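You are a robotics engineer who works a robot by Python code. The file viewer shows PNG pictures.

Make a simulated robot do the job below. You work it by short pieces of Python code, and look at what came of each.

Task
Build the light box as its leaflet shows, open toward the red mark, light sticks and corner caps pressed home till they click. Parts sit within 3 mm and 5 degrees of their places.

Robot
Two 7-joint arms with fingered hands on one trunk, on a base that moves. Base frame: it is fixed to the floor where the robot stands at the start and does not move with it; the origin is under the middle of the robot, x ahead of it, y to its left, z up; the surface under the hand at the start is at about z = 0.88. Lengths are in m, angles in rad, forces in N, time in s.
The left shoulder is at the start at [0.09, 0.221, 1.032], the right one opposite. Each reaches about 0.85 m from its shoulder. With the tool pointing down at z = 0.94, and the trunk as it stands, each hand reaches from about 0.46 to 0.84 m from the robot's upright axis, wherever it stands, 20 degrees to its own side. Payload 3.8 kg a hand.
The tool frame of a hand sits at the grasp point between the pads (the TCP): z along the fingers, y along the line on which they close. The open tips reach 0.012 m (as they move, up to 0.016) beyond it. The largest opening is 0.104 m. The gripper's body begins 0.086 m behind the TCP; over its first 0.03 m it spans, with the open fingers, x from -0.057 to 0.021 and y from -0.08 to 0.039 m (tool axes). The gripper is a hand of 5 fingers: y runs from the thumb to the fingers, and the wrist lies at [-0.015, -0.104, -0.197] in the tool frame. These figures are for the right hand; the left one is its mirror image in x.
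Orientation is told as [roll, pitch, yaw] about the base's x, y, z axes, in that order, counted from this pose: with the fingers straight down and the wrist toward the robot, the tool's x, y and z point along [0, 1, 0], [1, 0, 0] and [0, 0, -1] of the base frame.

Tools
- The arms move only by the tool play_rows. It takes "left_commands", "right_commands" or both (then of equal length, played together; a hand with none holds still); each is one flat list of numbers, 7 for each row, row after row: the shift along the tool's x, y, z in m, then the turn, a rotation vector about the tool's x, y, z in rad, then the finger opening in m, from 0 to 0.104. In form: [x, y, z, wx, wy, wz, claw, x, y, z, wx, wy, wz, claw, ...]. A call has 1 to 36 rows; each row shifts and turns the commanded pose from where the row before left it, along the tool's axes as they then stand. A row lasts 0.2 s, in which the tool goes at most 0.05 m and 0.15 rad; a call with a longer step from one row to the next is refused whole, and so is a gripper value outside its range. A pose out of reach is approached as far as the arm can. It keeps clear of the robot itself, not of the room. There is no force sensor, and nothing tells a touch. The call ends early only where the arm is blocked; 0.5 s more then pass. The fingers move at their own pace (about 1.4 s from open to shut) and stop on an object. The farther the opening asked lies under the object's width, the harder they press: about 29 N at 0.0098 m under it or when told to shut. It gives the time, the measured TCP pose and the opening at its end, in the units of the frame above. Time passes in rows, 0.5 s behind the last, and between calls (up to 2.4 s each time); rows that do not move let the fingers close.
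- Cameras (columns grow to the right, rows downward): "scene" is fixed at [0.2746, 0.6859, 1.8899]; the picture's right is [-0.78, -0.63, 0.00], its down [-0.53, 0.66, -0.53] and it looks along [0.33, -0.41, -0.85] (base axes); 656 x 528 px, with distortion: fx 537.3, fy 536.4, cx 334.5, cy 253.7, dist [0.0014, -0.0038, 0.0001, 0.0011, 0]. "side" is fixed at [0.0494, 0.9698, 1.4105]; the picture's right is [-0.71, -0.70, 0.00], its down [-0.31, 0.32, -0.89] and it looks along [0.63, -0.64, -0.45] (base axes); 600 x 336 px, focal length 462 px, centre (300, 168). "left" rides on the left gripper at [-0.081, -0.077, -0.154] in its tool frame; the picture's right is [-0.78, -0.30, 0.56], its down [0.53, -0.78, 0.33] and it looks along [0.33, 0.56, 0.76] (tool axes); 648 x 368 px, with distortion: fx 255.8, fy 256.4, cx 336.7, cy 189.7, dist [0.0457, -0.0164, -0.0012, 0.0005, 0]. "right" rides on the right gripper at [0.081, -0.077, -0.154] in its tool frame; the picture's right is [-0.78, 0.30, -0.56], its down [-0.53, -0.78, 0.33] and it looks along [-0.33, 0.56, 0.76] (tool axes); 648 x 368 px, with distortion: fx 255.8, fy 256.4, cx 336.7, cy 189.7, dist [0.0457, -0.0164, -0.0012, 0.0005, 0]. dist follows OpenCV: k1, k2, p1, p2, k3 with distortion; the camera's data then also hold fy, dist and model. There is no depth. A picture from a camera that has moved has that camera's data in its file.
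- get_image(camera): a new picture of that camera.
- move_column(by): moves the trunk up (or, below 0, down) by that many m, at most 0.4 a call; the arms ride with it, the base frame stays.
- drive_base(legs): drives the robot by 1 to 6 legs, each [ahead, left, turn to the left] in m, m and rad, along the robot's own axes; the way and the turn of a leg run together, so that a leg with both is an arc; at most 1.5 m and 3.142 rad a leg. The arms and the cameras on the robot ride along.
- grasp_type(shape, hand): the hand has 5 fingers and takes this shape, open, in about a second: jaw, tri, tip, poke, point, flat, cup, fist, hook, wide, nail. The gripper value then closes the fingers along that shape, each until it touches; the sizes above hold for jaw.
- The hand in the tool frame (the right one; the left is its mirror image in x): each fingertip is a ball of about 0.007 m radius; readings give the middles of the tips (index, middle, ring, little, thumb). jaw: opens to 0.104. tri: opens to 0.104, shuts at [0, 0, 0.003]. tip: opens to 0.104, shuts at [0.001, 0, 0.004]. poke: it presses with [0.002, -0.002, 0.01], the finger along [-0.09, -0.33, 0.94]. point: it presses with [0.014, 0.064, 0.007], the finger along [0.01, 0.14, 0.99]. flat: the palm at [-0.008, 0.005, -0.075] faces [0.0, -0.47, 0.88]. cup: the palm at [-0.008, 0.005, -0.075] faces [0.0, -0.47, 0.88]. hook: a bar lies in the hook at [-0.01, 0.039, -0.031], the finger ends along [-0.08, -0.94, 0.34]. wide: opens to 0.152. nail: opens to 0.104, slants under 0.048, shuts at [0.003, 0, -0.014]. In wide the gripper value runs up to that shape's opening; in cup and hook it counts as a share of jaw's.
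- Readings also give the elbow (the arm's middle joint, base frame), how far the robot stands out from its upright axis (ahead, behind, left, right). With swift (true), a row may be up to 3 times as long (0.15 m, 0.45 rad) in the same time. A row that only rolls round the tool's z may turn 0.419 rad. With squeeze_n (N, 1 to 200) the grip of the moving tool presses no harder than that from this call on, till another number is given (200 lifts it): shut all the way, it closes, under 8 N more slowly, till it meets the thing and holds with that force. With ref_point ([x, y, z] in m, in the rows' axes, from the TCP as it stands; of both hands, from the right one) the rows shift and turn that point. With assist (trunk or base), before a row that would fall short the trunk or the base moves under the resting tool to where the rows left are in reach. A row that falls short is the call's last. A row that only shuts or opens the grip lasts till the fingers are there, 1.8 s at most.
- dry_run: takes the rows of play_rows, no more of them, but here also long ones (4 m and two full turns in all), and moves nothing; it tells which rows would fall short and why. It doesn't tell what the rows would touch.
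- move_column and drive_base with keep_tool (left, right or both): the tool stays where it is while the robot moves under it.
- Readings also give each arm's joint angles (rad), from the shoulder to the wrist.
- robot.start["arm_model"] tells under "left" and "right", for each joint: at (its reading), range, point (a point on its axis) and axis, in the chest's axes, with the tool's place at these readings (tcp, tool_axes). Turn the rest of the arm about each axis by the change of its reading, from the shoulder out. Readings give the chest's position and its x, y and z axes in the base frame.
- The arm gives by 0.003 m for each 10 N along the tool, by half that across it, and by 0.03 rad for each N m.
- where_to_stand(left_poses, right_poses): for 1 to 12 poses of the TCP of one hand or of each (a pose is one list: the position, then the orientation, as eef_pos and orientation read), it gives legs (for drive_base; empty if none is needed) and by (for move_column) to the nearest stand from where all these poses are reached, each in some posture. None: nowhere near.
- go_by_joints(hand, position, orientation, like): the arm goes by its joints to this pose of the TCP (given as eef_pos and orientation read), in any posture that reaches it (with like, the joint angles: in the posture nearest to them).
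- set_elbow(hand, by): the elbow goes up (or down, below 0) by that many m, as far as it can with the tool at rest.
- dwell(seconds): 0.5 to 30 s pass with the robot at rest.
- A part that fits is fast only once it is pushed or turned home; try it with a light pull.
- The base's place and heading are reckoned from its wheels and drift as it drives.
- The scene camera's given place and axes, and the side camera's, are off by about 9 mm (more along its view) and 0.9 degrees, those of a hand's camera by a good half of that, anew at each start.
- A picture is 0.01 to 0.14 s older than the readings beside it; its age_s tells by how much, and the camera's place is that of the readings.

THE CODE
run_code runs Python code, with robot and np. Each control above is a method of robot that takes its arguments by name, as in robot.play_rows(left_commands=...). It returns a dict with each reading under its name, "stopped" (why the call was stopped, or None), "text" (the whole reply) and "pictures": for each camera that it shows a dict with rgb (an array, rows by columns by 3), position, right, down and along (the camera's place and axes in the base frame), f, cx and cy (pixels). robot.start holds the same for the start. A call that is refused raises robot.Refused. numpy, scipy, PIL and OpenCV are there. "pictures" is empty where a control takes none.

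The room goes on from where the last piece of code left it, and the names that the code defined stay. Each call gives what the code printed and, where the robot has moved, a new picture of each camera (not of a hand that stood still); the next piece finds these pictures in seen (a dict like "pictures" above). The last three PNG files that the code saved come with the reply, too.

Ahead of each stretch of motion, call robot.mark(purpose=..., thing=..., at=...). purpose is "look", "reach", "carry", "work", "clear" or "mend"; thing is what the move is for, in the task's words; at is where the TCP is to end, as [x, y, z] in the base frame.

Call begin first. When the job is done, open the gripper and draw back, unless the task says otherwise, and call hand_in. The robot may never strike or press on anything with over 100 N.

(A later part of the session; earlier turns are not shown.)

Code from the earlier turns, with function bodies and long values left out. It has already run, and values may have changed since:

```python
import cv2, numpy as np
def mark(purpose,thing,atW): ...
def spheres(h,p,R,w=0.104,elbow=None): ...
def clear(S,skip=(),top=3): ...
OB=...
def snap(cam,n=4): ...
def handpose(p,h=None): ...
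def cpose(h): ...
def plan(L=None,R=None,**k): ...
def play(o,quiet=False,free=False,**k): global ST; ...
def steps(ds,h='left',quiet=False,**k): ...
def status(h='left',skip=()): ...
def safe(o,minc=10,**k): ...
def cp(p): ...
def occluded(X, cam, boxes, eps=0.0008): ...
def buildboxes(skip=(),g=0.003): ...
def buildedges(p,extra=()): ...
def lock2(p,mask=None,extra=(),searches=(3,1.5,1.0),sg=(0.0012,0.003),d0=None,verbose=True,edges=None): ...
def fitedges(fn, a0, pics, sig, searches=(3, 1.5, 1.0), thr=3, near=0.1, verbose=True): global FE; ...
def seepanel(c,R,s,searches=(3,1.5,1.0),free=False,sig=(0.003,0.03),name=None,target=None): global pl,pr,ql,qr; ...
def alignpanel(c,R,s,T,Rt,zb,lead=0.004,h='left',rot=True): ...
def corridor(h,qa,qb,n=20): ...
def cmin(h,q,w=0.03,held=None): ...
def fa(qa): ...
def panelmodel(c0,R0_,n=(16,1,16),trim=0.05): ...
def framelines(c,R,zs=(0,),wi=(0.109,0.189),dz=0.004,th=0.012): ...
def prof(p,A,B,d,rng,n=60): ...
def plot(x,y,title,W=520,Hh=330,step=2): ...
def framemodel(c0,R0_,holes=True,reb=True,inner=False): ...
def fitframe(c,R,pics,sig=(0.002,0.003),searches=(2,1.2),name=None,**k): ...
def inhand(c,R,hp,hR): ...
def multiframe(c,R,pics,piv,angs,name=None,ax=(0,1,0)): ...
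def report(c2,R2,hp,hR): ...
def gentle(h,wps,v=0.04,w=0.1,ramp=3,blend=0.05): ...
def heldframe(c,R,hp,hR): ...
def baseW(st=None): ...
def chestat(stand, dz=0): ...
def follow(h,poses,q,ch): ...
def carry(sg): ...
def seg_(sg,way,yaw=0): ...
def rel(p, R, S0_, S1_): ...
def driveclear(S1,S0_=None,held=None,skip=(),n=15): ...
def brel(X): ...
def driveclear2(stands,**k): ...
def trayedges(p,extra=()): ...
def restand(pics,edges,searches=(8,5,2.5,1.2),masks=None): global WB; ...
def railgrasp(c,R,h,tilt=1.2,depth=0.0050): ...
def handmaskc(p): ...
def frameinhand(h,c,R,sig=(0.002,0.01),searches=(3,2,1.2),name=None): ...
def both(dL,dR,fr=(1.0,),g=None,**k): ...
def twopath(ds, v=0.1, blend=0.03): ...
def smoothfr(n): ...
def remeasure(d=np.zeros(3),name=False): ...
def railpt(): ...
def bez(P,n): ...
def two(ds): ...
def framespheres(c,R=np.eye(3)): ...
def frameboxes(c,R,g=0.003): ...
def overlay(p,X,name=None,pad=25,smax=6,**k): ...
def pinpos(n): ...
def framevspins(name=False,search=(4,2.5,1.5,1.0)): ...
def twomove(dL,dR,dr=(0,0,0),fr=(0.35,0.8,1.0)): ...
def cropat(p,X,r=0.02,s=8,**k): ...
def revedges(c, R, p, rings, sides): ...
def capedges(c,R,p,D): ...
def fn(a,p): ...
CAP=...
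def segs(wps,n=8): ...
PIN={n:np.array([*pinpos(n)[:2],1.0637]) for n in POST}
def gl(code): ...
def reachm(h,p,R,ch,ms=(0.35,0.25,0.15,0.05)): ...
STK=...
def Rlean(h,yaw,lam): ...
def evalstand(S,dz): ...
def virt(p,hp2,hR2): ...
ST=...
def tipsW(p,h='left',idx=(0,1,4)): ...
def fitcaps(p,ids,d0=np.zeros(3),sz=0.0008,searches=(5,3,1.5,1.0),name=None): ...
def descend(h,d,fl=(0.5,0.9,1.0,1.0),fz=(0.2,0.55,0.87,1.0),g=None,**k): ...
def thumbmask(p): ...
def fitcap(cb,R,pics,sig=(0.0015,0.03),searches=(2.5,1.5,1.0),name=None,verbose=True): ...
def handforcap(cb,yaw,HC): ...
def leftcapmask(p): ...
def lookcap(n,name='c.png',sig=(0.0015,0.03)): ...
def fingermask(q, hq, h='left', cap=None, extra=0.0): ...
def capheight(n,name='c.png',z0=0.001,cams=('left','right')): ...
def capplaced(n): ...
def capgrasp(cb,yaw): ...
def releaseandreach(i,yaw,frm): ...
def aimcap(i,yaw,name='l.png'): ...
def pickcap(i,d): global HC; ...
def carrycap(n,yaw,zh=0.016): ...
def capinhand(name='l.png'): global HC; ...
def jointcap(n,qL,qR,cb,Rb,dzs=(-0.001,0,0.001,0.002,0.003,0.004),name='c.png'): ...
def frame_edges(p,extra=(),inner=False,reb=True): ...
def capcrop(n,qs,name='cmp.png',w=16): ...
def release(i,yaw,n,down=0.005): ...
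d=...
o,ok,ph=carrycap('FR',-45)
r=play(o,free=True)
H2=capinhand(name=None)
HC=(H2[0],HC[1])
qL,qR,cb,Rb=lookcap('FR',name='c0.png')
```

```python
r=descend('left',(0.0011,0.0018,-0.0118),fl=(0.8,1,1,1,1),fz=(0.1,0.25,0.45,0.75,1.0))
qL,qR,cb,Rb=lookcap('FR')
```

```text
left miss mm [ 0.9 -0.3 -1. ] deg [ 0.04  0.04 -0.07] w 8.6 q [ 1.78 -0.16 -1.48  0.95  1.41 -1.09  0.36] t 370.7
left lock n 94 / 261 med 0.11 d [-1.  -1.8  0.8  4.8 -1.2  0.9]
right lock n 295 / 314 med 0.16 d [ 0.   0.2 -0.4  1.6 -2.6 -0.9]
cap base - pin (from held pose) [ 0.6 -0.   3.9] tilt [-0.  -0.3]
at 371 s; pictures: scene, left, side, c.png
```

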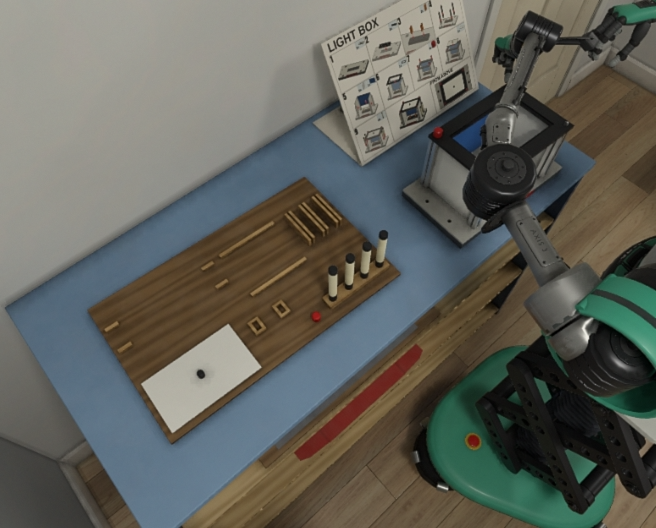

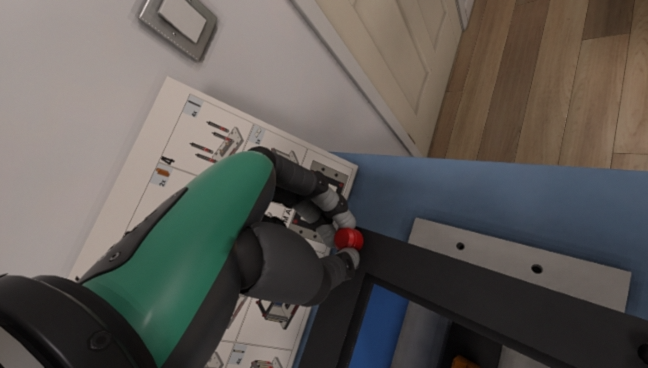

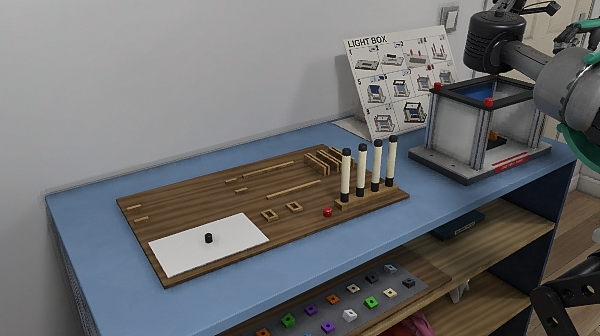

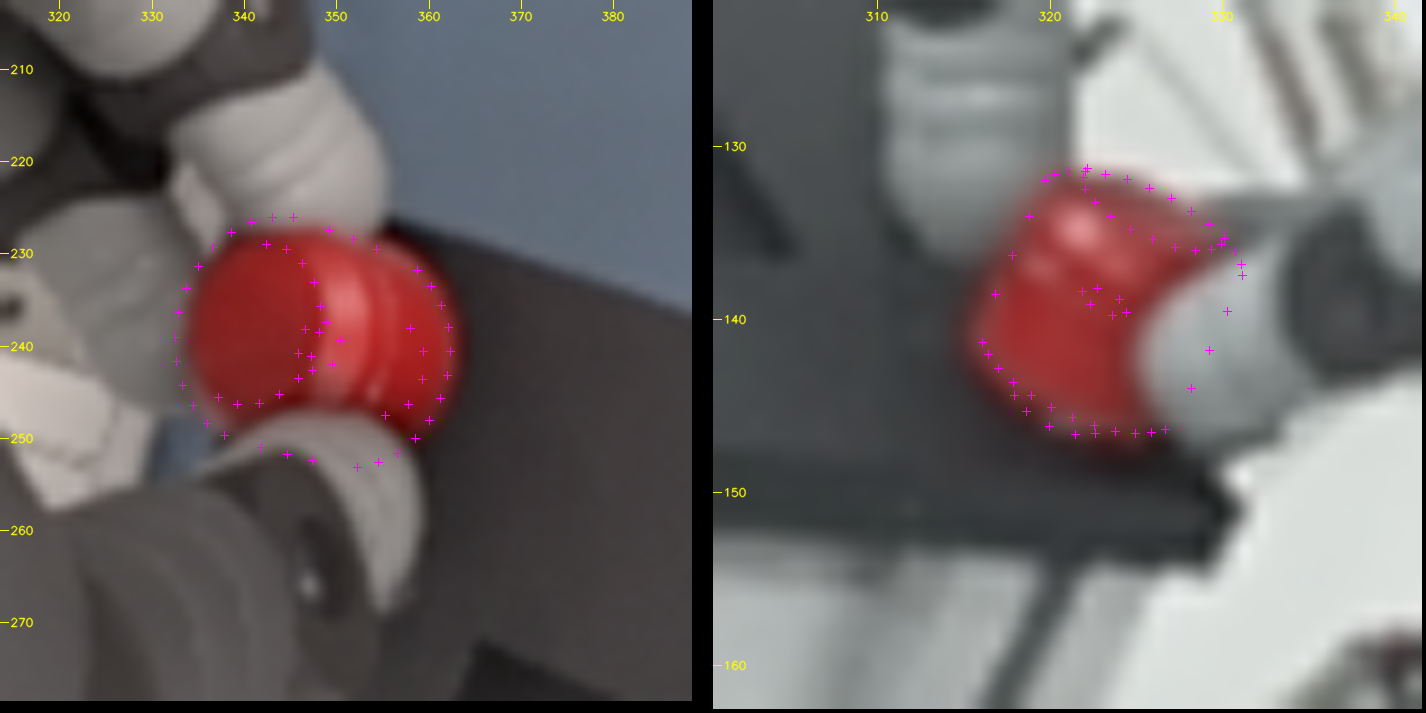

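```python
def presspull(n,push=0.0085,pull=0.0083):
    mark('work','red corner cap',cpose('left')[0]-[0,0,push])
    steps([(0,0,-push*0.36),(0,0,-push*0.34),(0,0,-push*0.3),(0,0,0)],'left')
    qL,QRa=capheight(n,z0=0.0003,name='c0.png')
    steps([(0,0,pull*0.45),(0,0,pull*0.35),(0,0,pull*0.2),(0,0,0)],'left')
    qL,QRb=capheight(n,z0=0.0005)
    capcrop(n,[QRa,QRb],w=20)
presspull('FR')
```

```text
steps read [-2.4 -1.8 -5.5] off [-1.5 -2.   2. ] [-0.08 -0.17 -0.02] w 0.0095
left lock n 90 / 259 med 0.11 d [-0.9 -2.5  1.5  2.2  0.8  0.5]
right lock n 292 / 313 med 0.15 d [-1.1  0.6 -0.2  2.5 -0.3 -0.4]
left cap base - pin [ 0.19 -0.03  1.  ] n 33 med 0.29
right cap base - pin [ 0.16 -0.09  1.29] n 28 med 0.37
hand z 14.0 cmd z 10.1 xy [0.3 2.8]
steps read [2.5 0.  2.8] off [ 0.9 -2.  -3.5] [ 0.12  0.04 -0.07] w 0.0081
left lock n 91 / 259 med 0.12 d [-1.5 -1.   0.4  1.1 -3.6  2.9]
right lock n 291 / 314 med 0.14 d [-0.5  0.1 -0.1  1.3 -3.  -0.9]
left cap base - pin [0.18 0.06 1.35] n 30 med 0.45
right cap base - pin [ 0.14 -0.11  1.83] n 25 med 0.25
hand z 16.2 cmd z 18.4 xy [0.6 2.9]
at 373 s; pictures: scene, side, c0.png, c.png, cmp.png
```

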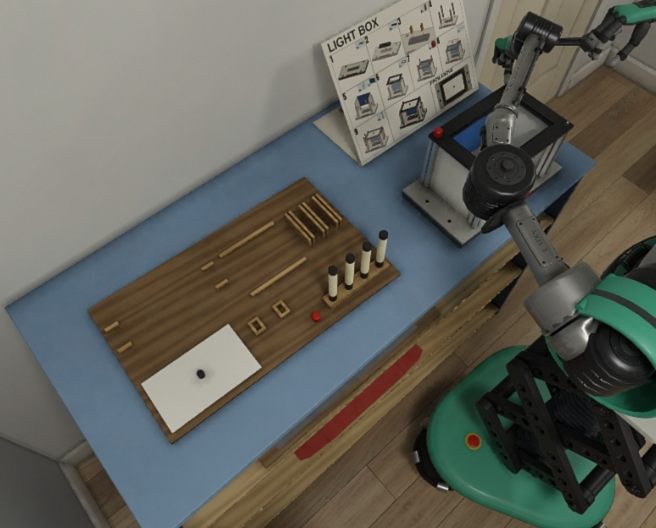

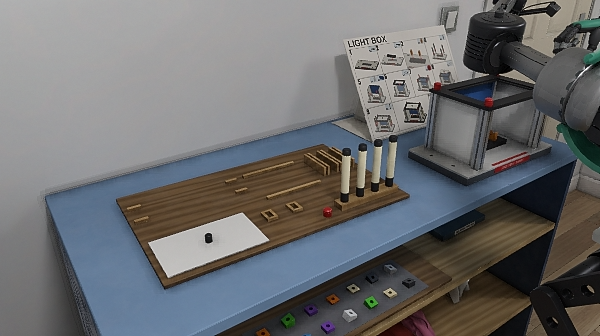

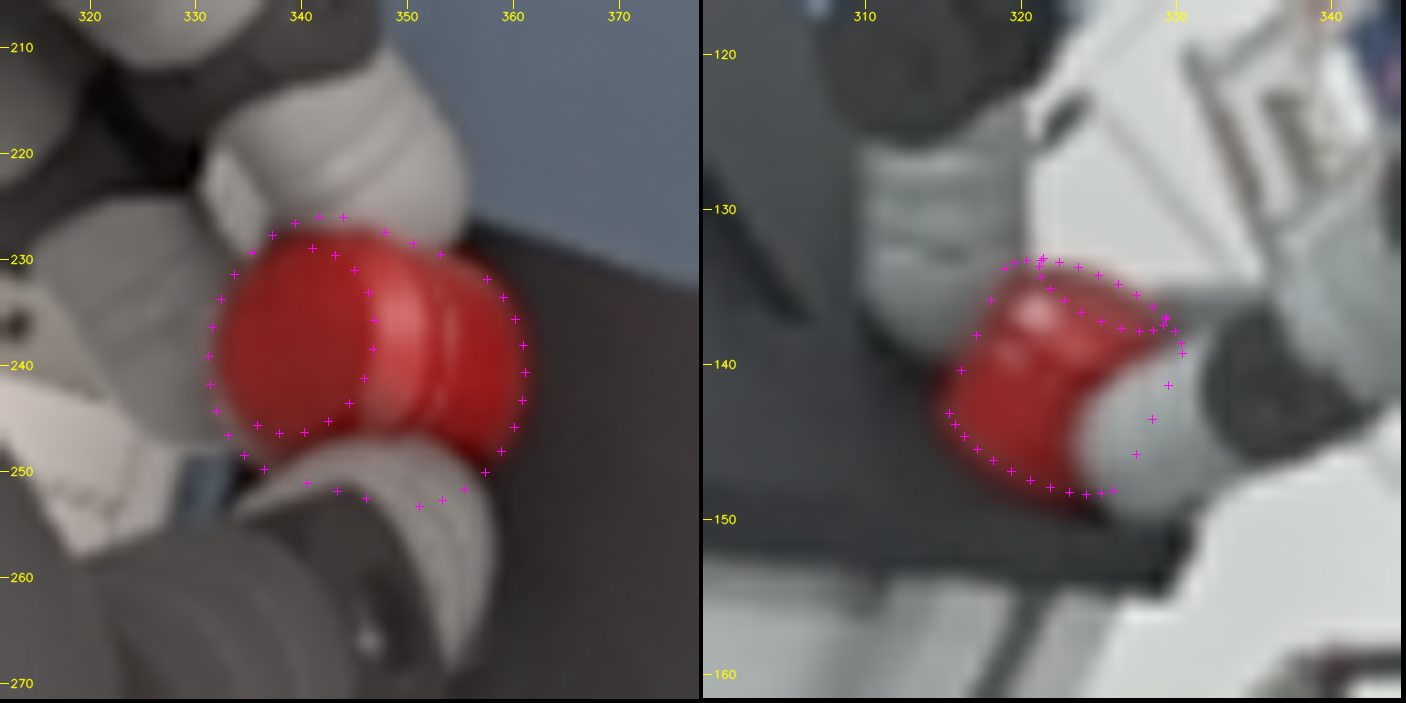

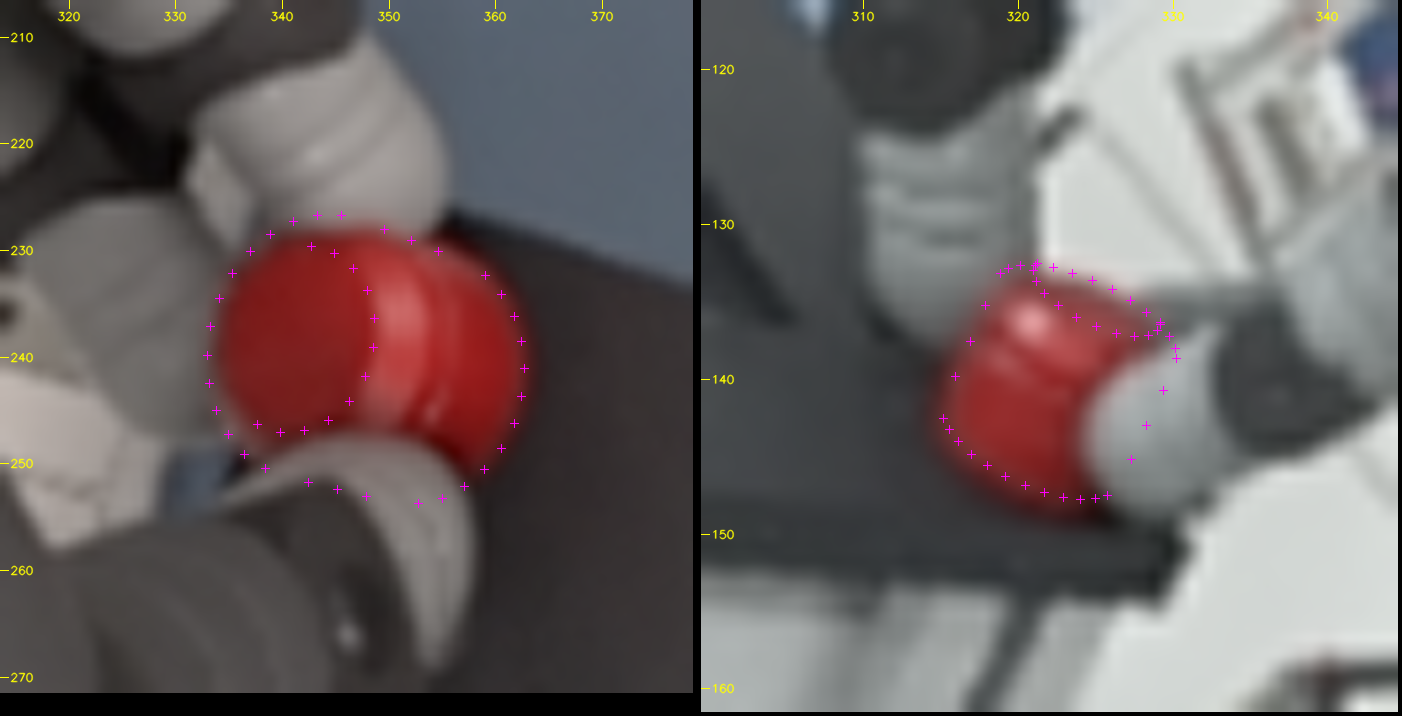

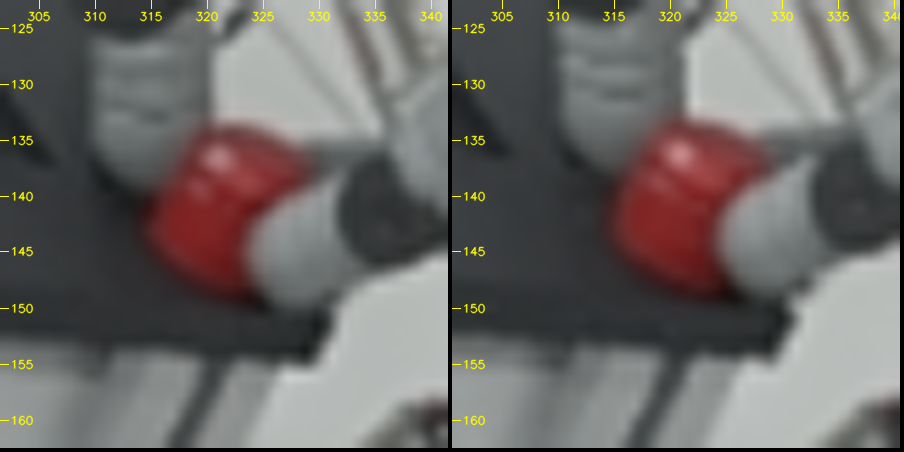

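```python
capplaced('FR')
for i in STK:
    c=STK[i]; OB['st%d'%i]=(c[0]-0.0095,c[0]+0.0095,c[1]-0.0095,c[1]+0.0095,0.89,1.024)
for y in(-10,0,8):
    pg,Rg=capgrasp(CAP[0],y); S=spheres('left',pg,Rg,0.03,np.array([0.09,0.57,1.2])); S[[18,19,20,23,24,25],3]=-1; print(y,clear(S,('tray','caps','table'),3))
def release(i,yaw,n,down=0.005,dy=0.005):
    pc_,Rc_=cpose('left'); pg,Rg=capgrasp(CAP[i],yaw); p1=pc_-[0,0,down]
    o1={'left':[(pc_-[0,0,down*0.6],Rc_,0.0),(p1,Rc_,0.0),(p1,Rc_,0.0),(p1+[0,0,0.001],Rc_,0.022),(p1+[0,0,0.002],Rc_,0.028)]}
    mark('clear','red corner cap',p1+[0,0,0.045]); play(o1)
    w=plan(L=[(p1+[0,0,0.05],Rc_,0.03),(np.array([pg[0],0.49,1.125]),Rg,0.03),(np.array([pg[0],pg[1]+dy,1.03]),Rg,0.03),(pg+[0,0,0.022],Rg,0.03)],blend=0.04)
    ok=safe(w,12,skip=('caps','cap'+n,'p'+n,'fr0','fr1','fr2','fr3','dif'))
    if ok: mark('reach','red corner cap',pg); r=play(w,free=True); print(r['stopped'])
    return ok
if release(0,0,'FR',dy=0.012): d,dC=aimcap(0,0)
```

```text
-10 [(15, 'st1', 6), (56, 'st2', 6), (85, 'cab', 37)]
0 [(19, 'st1', 6), (57, 'st2', 4), (68, 'st3', 4)]
8 [(19, 'st1', 0), (46, 'st2', 4), (54, 'st3', 4)]
left miss mm [ 0.6 -1.2 -2.6] deg [ 0.12  0.04 -0.07] w 27.9 q [ 1.78 -0.16 -1.47  0.95  1.4  -1.09  0.37] t 375.6
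left n 23 bad [] margin 0.23 end q [ 1.59  1.7  -1.73  2.04  1.17 -0.77  0.5 ] elbow [0.07 0.57 1.19] zmin 1.19 clear [(19, 'st1', 6, 22), (22, 'st1', 6, 21), (32, 'st1', 9, 20)]
dry 23 rows: every row is in reach
left miss mm [0.2 1.2 1.5] deg [ 0.23 -0.   -0.07] w 29.2 q [ 1.57  1.7  -1.7   2.05  1.18 -0.78  0.5 ] t 380.6
None
fit [0.4 0.3 0. ] sd [0.1 0.1 0.2] n [38] med [0.17]
move [ -0.1  -2.  -23. ]
at 381 s; pictures: scene, left, side, l.png
```

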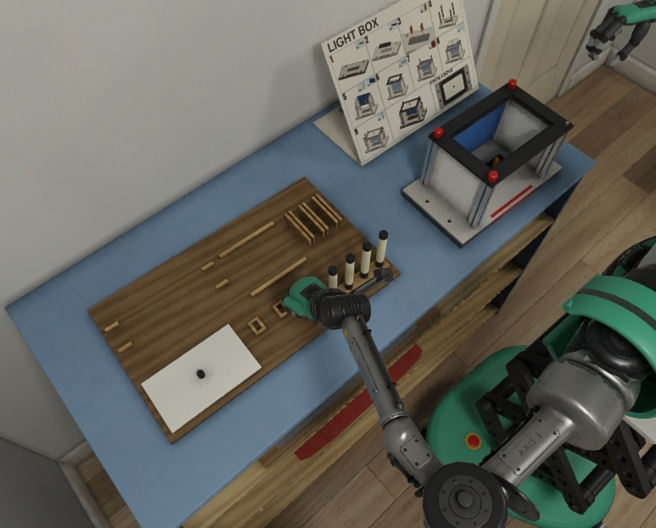

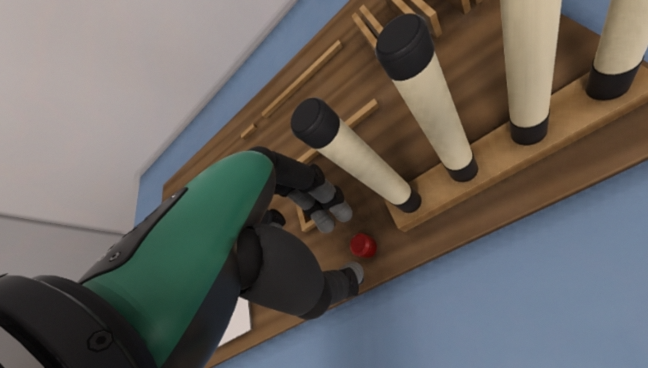

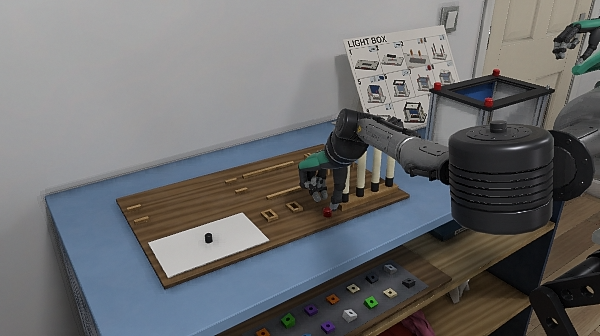

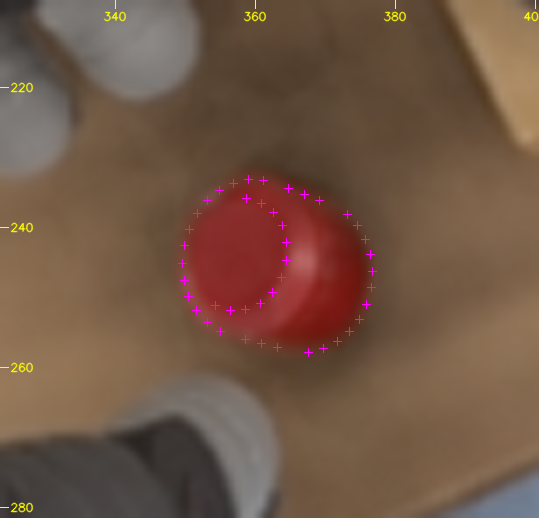

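```python
PST1=snap('left',5); status(skip=('caps','tray','table'))
PCAP=pickcap(0,d); PST2=PCAP
HC=(HC[0]+[-0.0009,-0.0009,-0.0019],HC[1]); del OB['caps']
def carrycap(n,yaw,zh=0.016,dy=0.012):
    ph,Rh=handforcap(PIN[n]+[0,0,zh],yaw,HC); pc_,Rc_=cpose('left')
    o=plan(L=[(np.array([pc_[0],pc_[1]+dy,1.125]),Rc_,0.0),(np.array([ph[0]*0.5+pc_[0]*0.5,ph[1]+0.10,1.135]),Rh,0.0),(ph+[0,0,0.022],Rh,0.0),(ph,Rh,0.0)],blend=0.045)
    ok=safe(o,8,skip=('caps','tray','table','p'+n),held=[[*HC[0]-[0,0,0.008],0.012]]); return o,ok,ph
o,ok,ph=carrycap('NR',-55)
```

```text
elbow [0.069 0.572 1.192] q [ 1.57  1.7  -1.7   2.05  1.18 -0.78  0.5 ] clear [(20, 'st1', 6), (61, 'st2', 6), (79, 'st3', 4), (81, 'cab', 37)]
left miss mm [-0.6  0.1  0.4] deg [ 0.17 -0.11 -0.05] w 29.2 q [ 1.53  1.69 -1.73  2.04  1.11 -0.72  0.55] t 381.8
grip 0.0109 [[-0.0092, 0.0115, 0.0038], [0.0089, 0.0134, 0.0042], [0.0251, -0.0066, -0.0578], [0.0364, -0.0083, -0.0642], [0.0008, -0.0123, 0.0021]] None
fit [487.9 473.6 888.    0.3  -0.5] sd [0.2 0.2 0.2 9.3 8.9] n [21] med [0.46]
cap in tool [ 0.7  3.5 15.8] [ 0.004 -0.    -1.   ]
left n 23 bad [] margin 0.31 end q [ 1.85  0.03 -1.47  1.6   1.36 -1.15  0.69] elbow [0.37 0.26 1.25] zmin 1.19 clear [(12, 'fr0', 0, 22, 'held'), (18, 'st1', 6, 0), (19, 'fr0', 10, 22)]
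dry 23 rows: every row is in reach
at 383 s; pictures: scene, left, side, l.png
```

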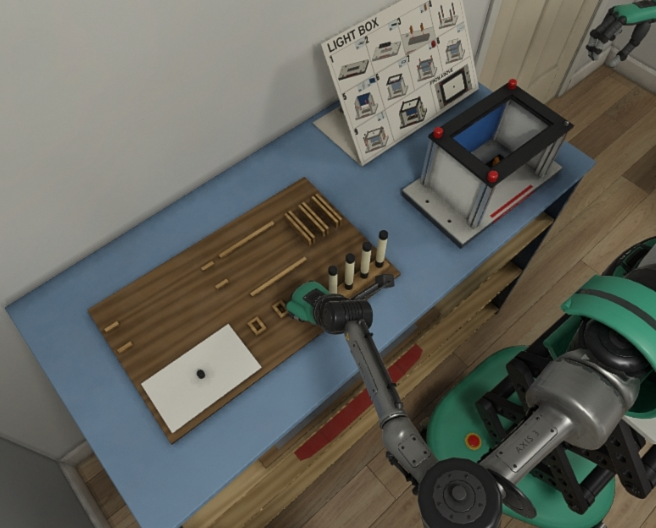

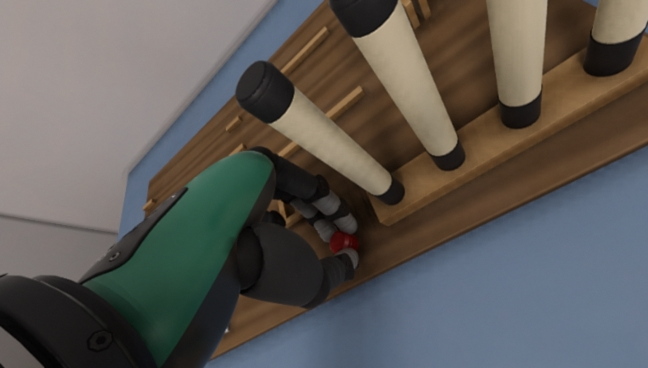

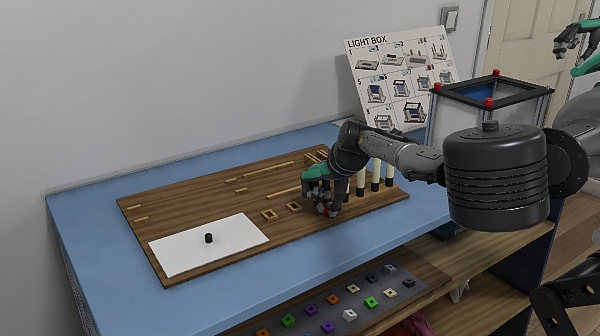

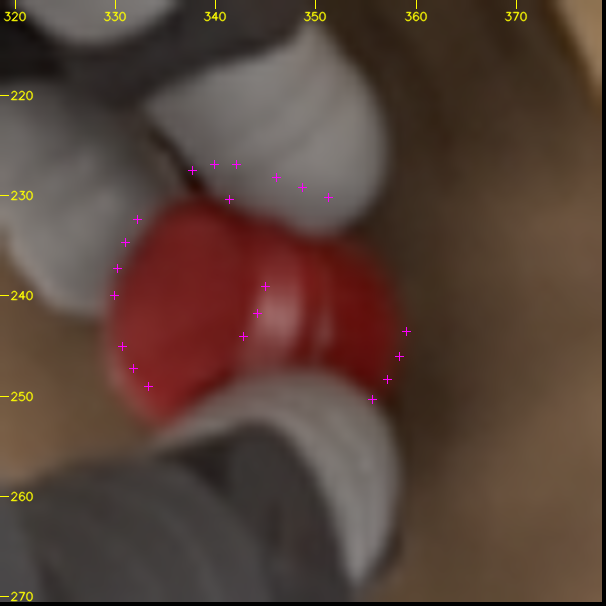

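```python
def capinhand(name='l.png',H=None,spread=(-0.0015,0,0.0015),sz=0.0004):
    H=HC if H is None else H
    p=snap('left',6); p['mask']=thumbmask(p); hp,hR=handpose(p); res=[]
    for dx in spread:
        for dy in spread:
            cb,Rb=fitcap(hp+hR@(H[0]+[dx,dy,0]),hR@H[1],[p],sig=((0.002,0.002,sz),0.01),searches=(1.5,1.0),verbose=False); res.append((FE['score'],cb))
    cb,Rb=fitcap(max(res,key=lambda t:t[0])[1],hR@H[1],[p],sig=((0.002,0.002,sz),0.02),searches=(1.2,1.0),name=name)
    H2=(hR.T@(cb-hp),hR.T@Rb); print('cap in tool',np.round(H2[0]*1000,1),np.round(H2[1][:,2],3)); return H2
H2=capinhand(H=(np.array([0.001,0.001,0.0142]),HC[1])); HC=(H2[0],HC[1])
o,ok,ph=carrycap('NR',-55)
if ok:
    mark('carry','red corner cap',ph-[0,0,0.016]); r=play(o,free=True); print(r['stopped'])
    H2=capinhand(name=None); HC=(H2[0],HC[1])
    qL,qR,cb,Rb=lookcap('NR',name='c0.png'); c3,R3=jointcap('NR',qL,qR,cb,Rb,dzs=(-0.002,-0.001,0,0.001,0.002))
```

```text
fit [485.8 475.1 889.1  32.6  17.8] sd [ 0.2  0.2  0.4 10.7 12.5] n [30] med [0.24]
cap in tool [ 2.3  1.4 14.8] [-0.029  0.017 -0.999]
left n 23 bad [] margin 0.30 end q [ 1.85  0.02 -1.47  1.6   1.36 -1.16  0.7 ] elbow [0.37 0.26 1.25] zmin 1.19 clear [(12, 'fr0', 0, 22, 'held'), (18, 'st1', 6, 0), (20, 'fr0', 10, 22)]
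dry 23 rows: every row is in reach
left miss mm [-1.6 -0.8 -1.8] deg [0.05 0.09 0.1 ] w 10.6 q [ 1.9   0.02 -1.53  1.6   1.41 -1.1   0.71] t 388.5
None
fit [ 439.2 -163.4 1077.5   21.7  -17.1] sd [ 0.3  0.2  0.4 12.9 11.9] n [27] med [0.21]
cap in tool [ 3.6  2.4 15.1] [-0.023  0.008 -1.   ]
left lock n 88 / 358 med 0.11 d [-1.1 -1.3 -0.7  0.7 -1.4  0. ]
right lock n 252 / 306 med 0.12 d [-0.3  0.   0.4  1.1 -1.4 -1.5]
cap base - pin (from held pose) [-0.5 -1.4 13.2] tilt [-0.1 -0.2]
[(np.float64(20.8), [0.3, -1.6, 11.8]), (np.float64(22.2), [0.2, -1.6, 12.0]), (np.float64(23.4), [0.1, -1.7, 12.3]), (np.float64(19.7), [-1.8, -1.5, 15.0]), (np.float64(21.4), [-1.9, -1.5, 15.0])]
fit [ 439.1 -164.8 1075.7    8.5   -5.3] sd [ 0.2  0.2  0.2 10.   9.4] n [28, 8] med [0.18, 0.31]
cap-pin [ 0.2 -1.6 12. ] tilt [-0.4 -0.7] in tool [ 4.   3.  16.3]
at 388 s; pictures: scene, left, side, l.png, c0.png, c.png
```

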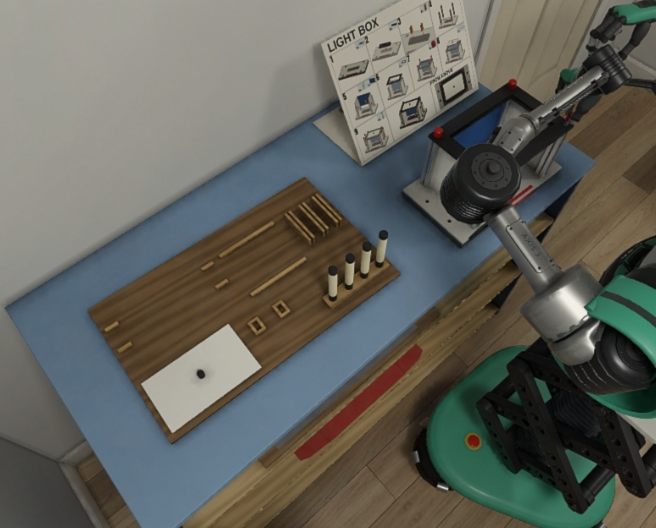

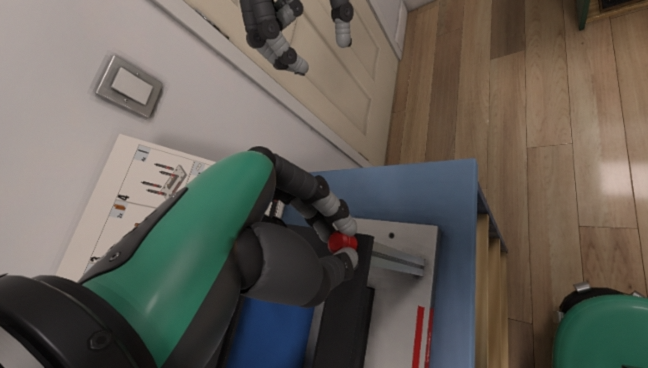

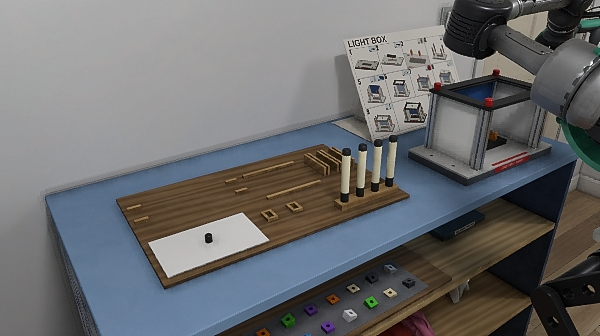

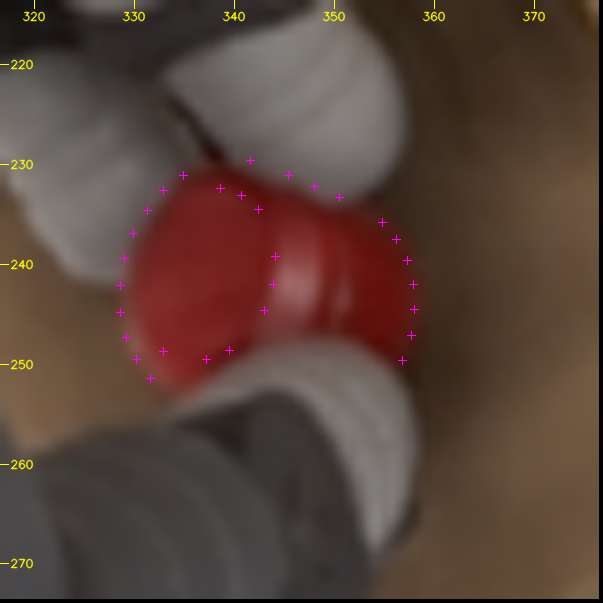

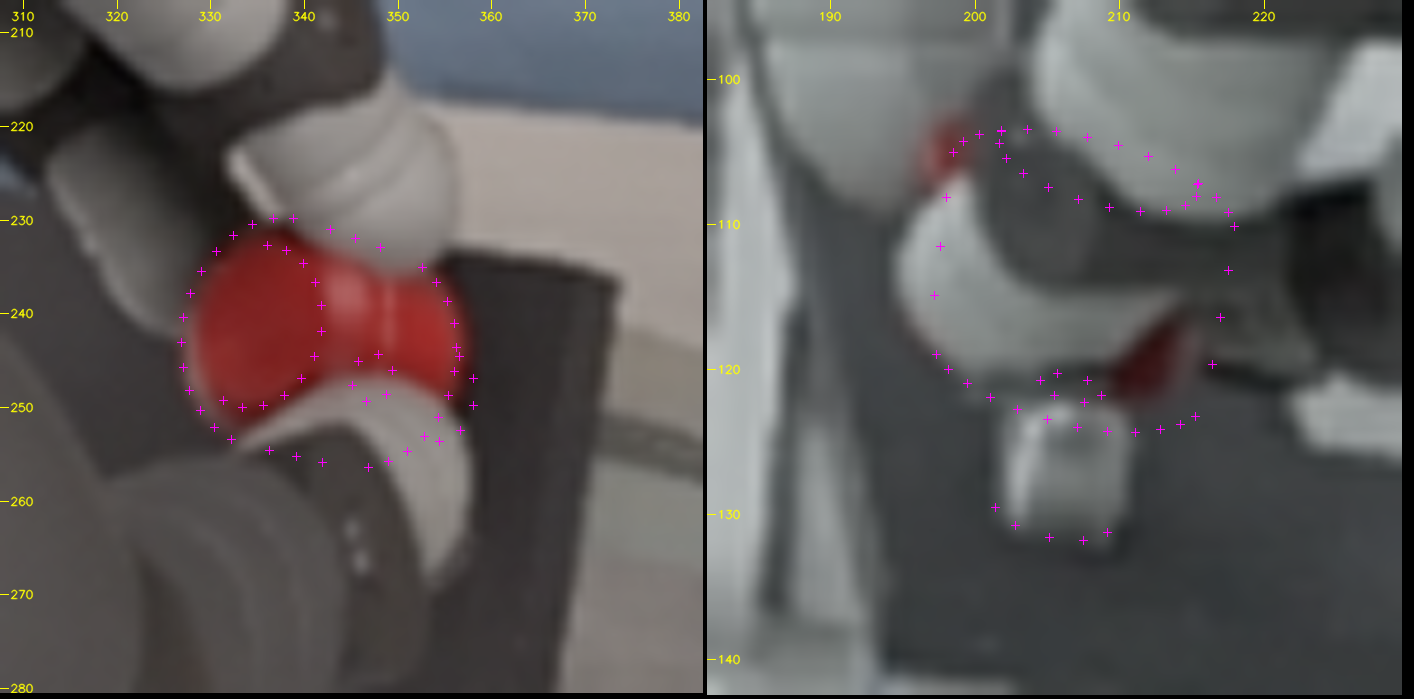

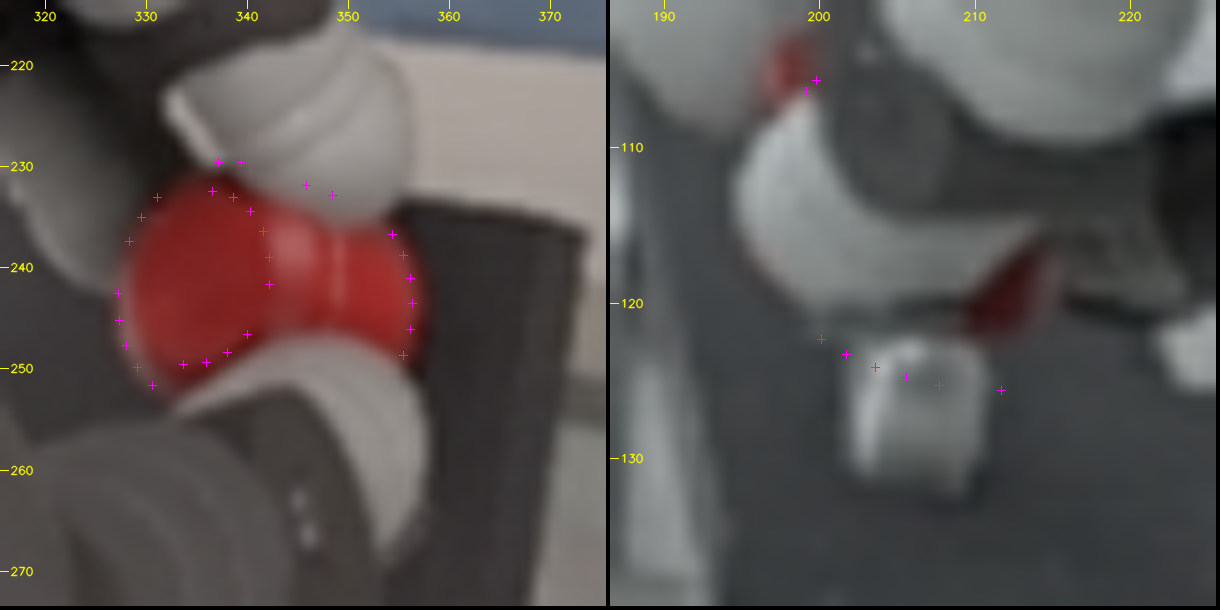

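```python
hp,hR=handpose(qL); c3=PIN['NR']+[-0.0018,-0.0015,0.015]; HC=((c3-hp)@hR,HC[1]); print(np.round(HC[0]*1000,1),np.round(np.array(ST['left_fingertips'])[[0,1,4]]*1000,1).tolist())
r=descend('left',(0.0015,0.0013,-0.0098),fl=(0.8,1,1,1,1),fz=(0.05,0.2,0.45,0.75,1.0))
qL,qR,cb,Rb=lookcap('NR')
```

```text
[ 2.5  1.7 13.3] [[-8.1, 8.3, 4.1], [8.9, 12.6, 2.8], [0.8, -12.3, 2.1]]
left miss mm [ 0.9 -0.9 -0.1] deg [-0.06  0.    0.13] w 10.6 q [ 1.89  0.03 -1.54  1.61  1.39 -1.09  0.72] t 389.7
left lock n 78 / 354 med 0.12 d [-1.9 -2.2 -1.4  2.5 -1.1  0.2]
right lock n 246 / 308 med 0.13 d [-0.3 -0.1  0.3  1.3 -1.2 -1.8]
cap base - pin (from held pose) [ 0.5 -0.3  5.9] tilt [-0.  -0.2]
at 390 s; pictures: scene, left, side, c.png
```

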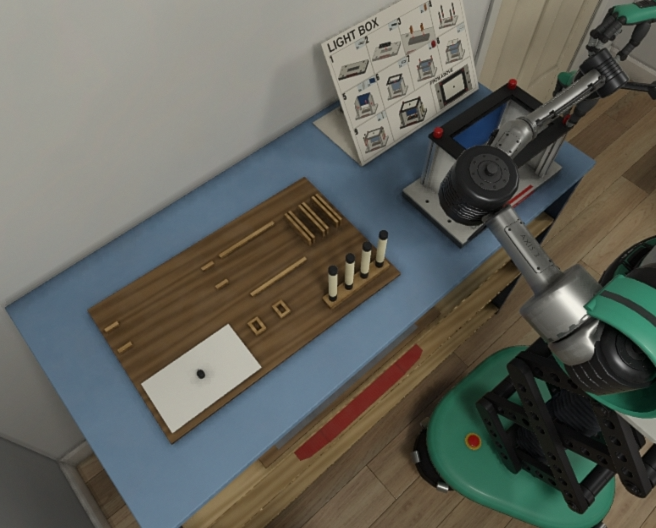

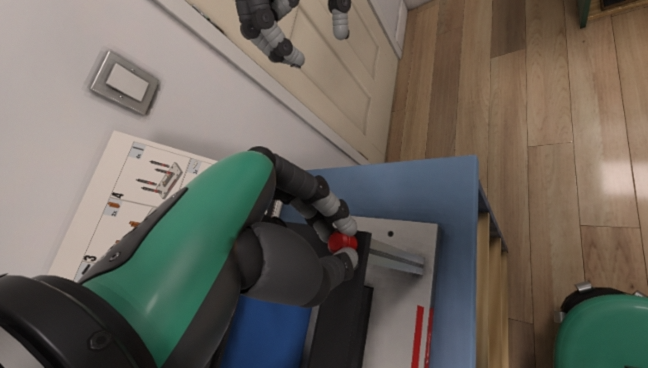

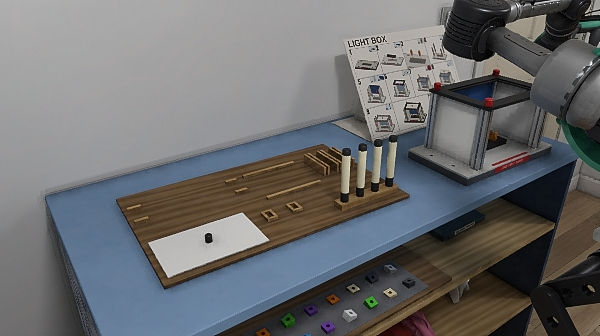

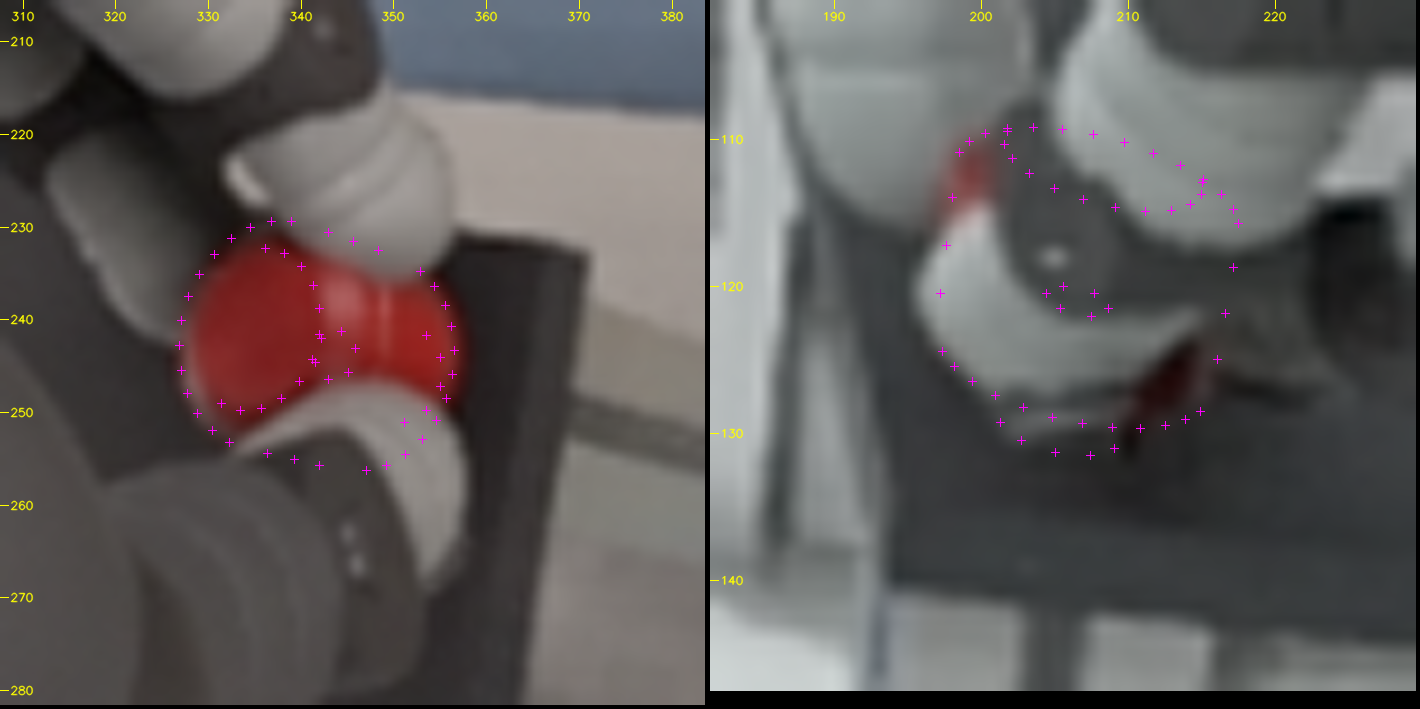

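```python
presspull('NR',push=0.0104,pull=0.0085)
```

```text
steps read [-0.6  0.5 -7.2] off [ 0.3 -0.4  3.1] [-0.28 -0.08  0.08] w 0.0108
left lock n 80 / 355 med 0.15 d [-0.3 -2.1  0.6  2.3 -0.3  0.4]
right lock n 245 / 313 med 0.13 d [-1.5 -0.  -0.6  2.4  0.4 -0.9]
left cap base - pin [ 0.13 -0.03  0.26] n 26 med 0.30
right cap base - pin [ 0.11 -0.04  0.37] n 12 med 0.33
hand z 12.0 cmd z 10.1 xy [-2.6 -0.2]
steps read [-0.2 -0.1  1.9] off [ 0.1 -0.6 -3.5] [ 0.04  0.07 -0.1 ] w 0.0104
left lock n 83 / 358 med 0.13 d [-3.1 -1.  -2.3  0.8 -7.7 -1.1]
right lock n 249 / 314 med 0.16 d [-2.7 -0.7 -1.1  2.2 -4.8 -1.9]
left cap base - pin [ 0.11 -0.04  0.41] n 30 med 0.40
right cap base - pin [-0.19  0.05 -0.25] n 13 med 0.76
hand z 15.0 cmd z 18.6 xy [-2.9  0. ]
at 392 s; pictures: scene, left, side, c0.png, c.png, cmp.png
```

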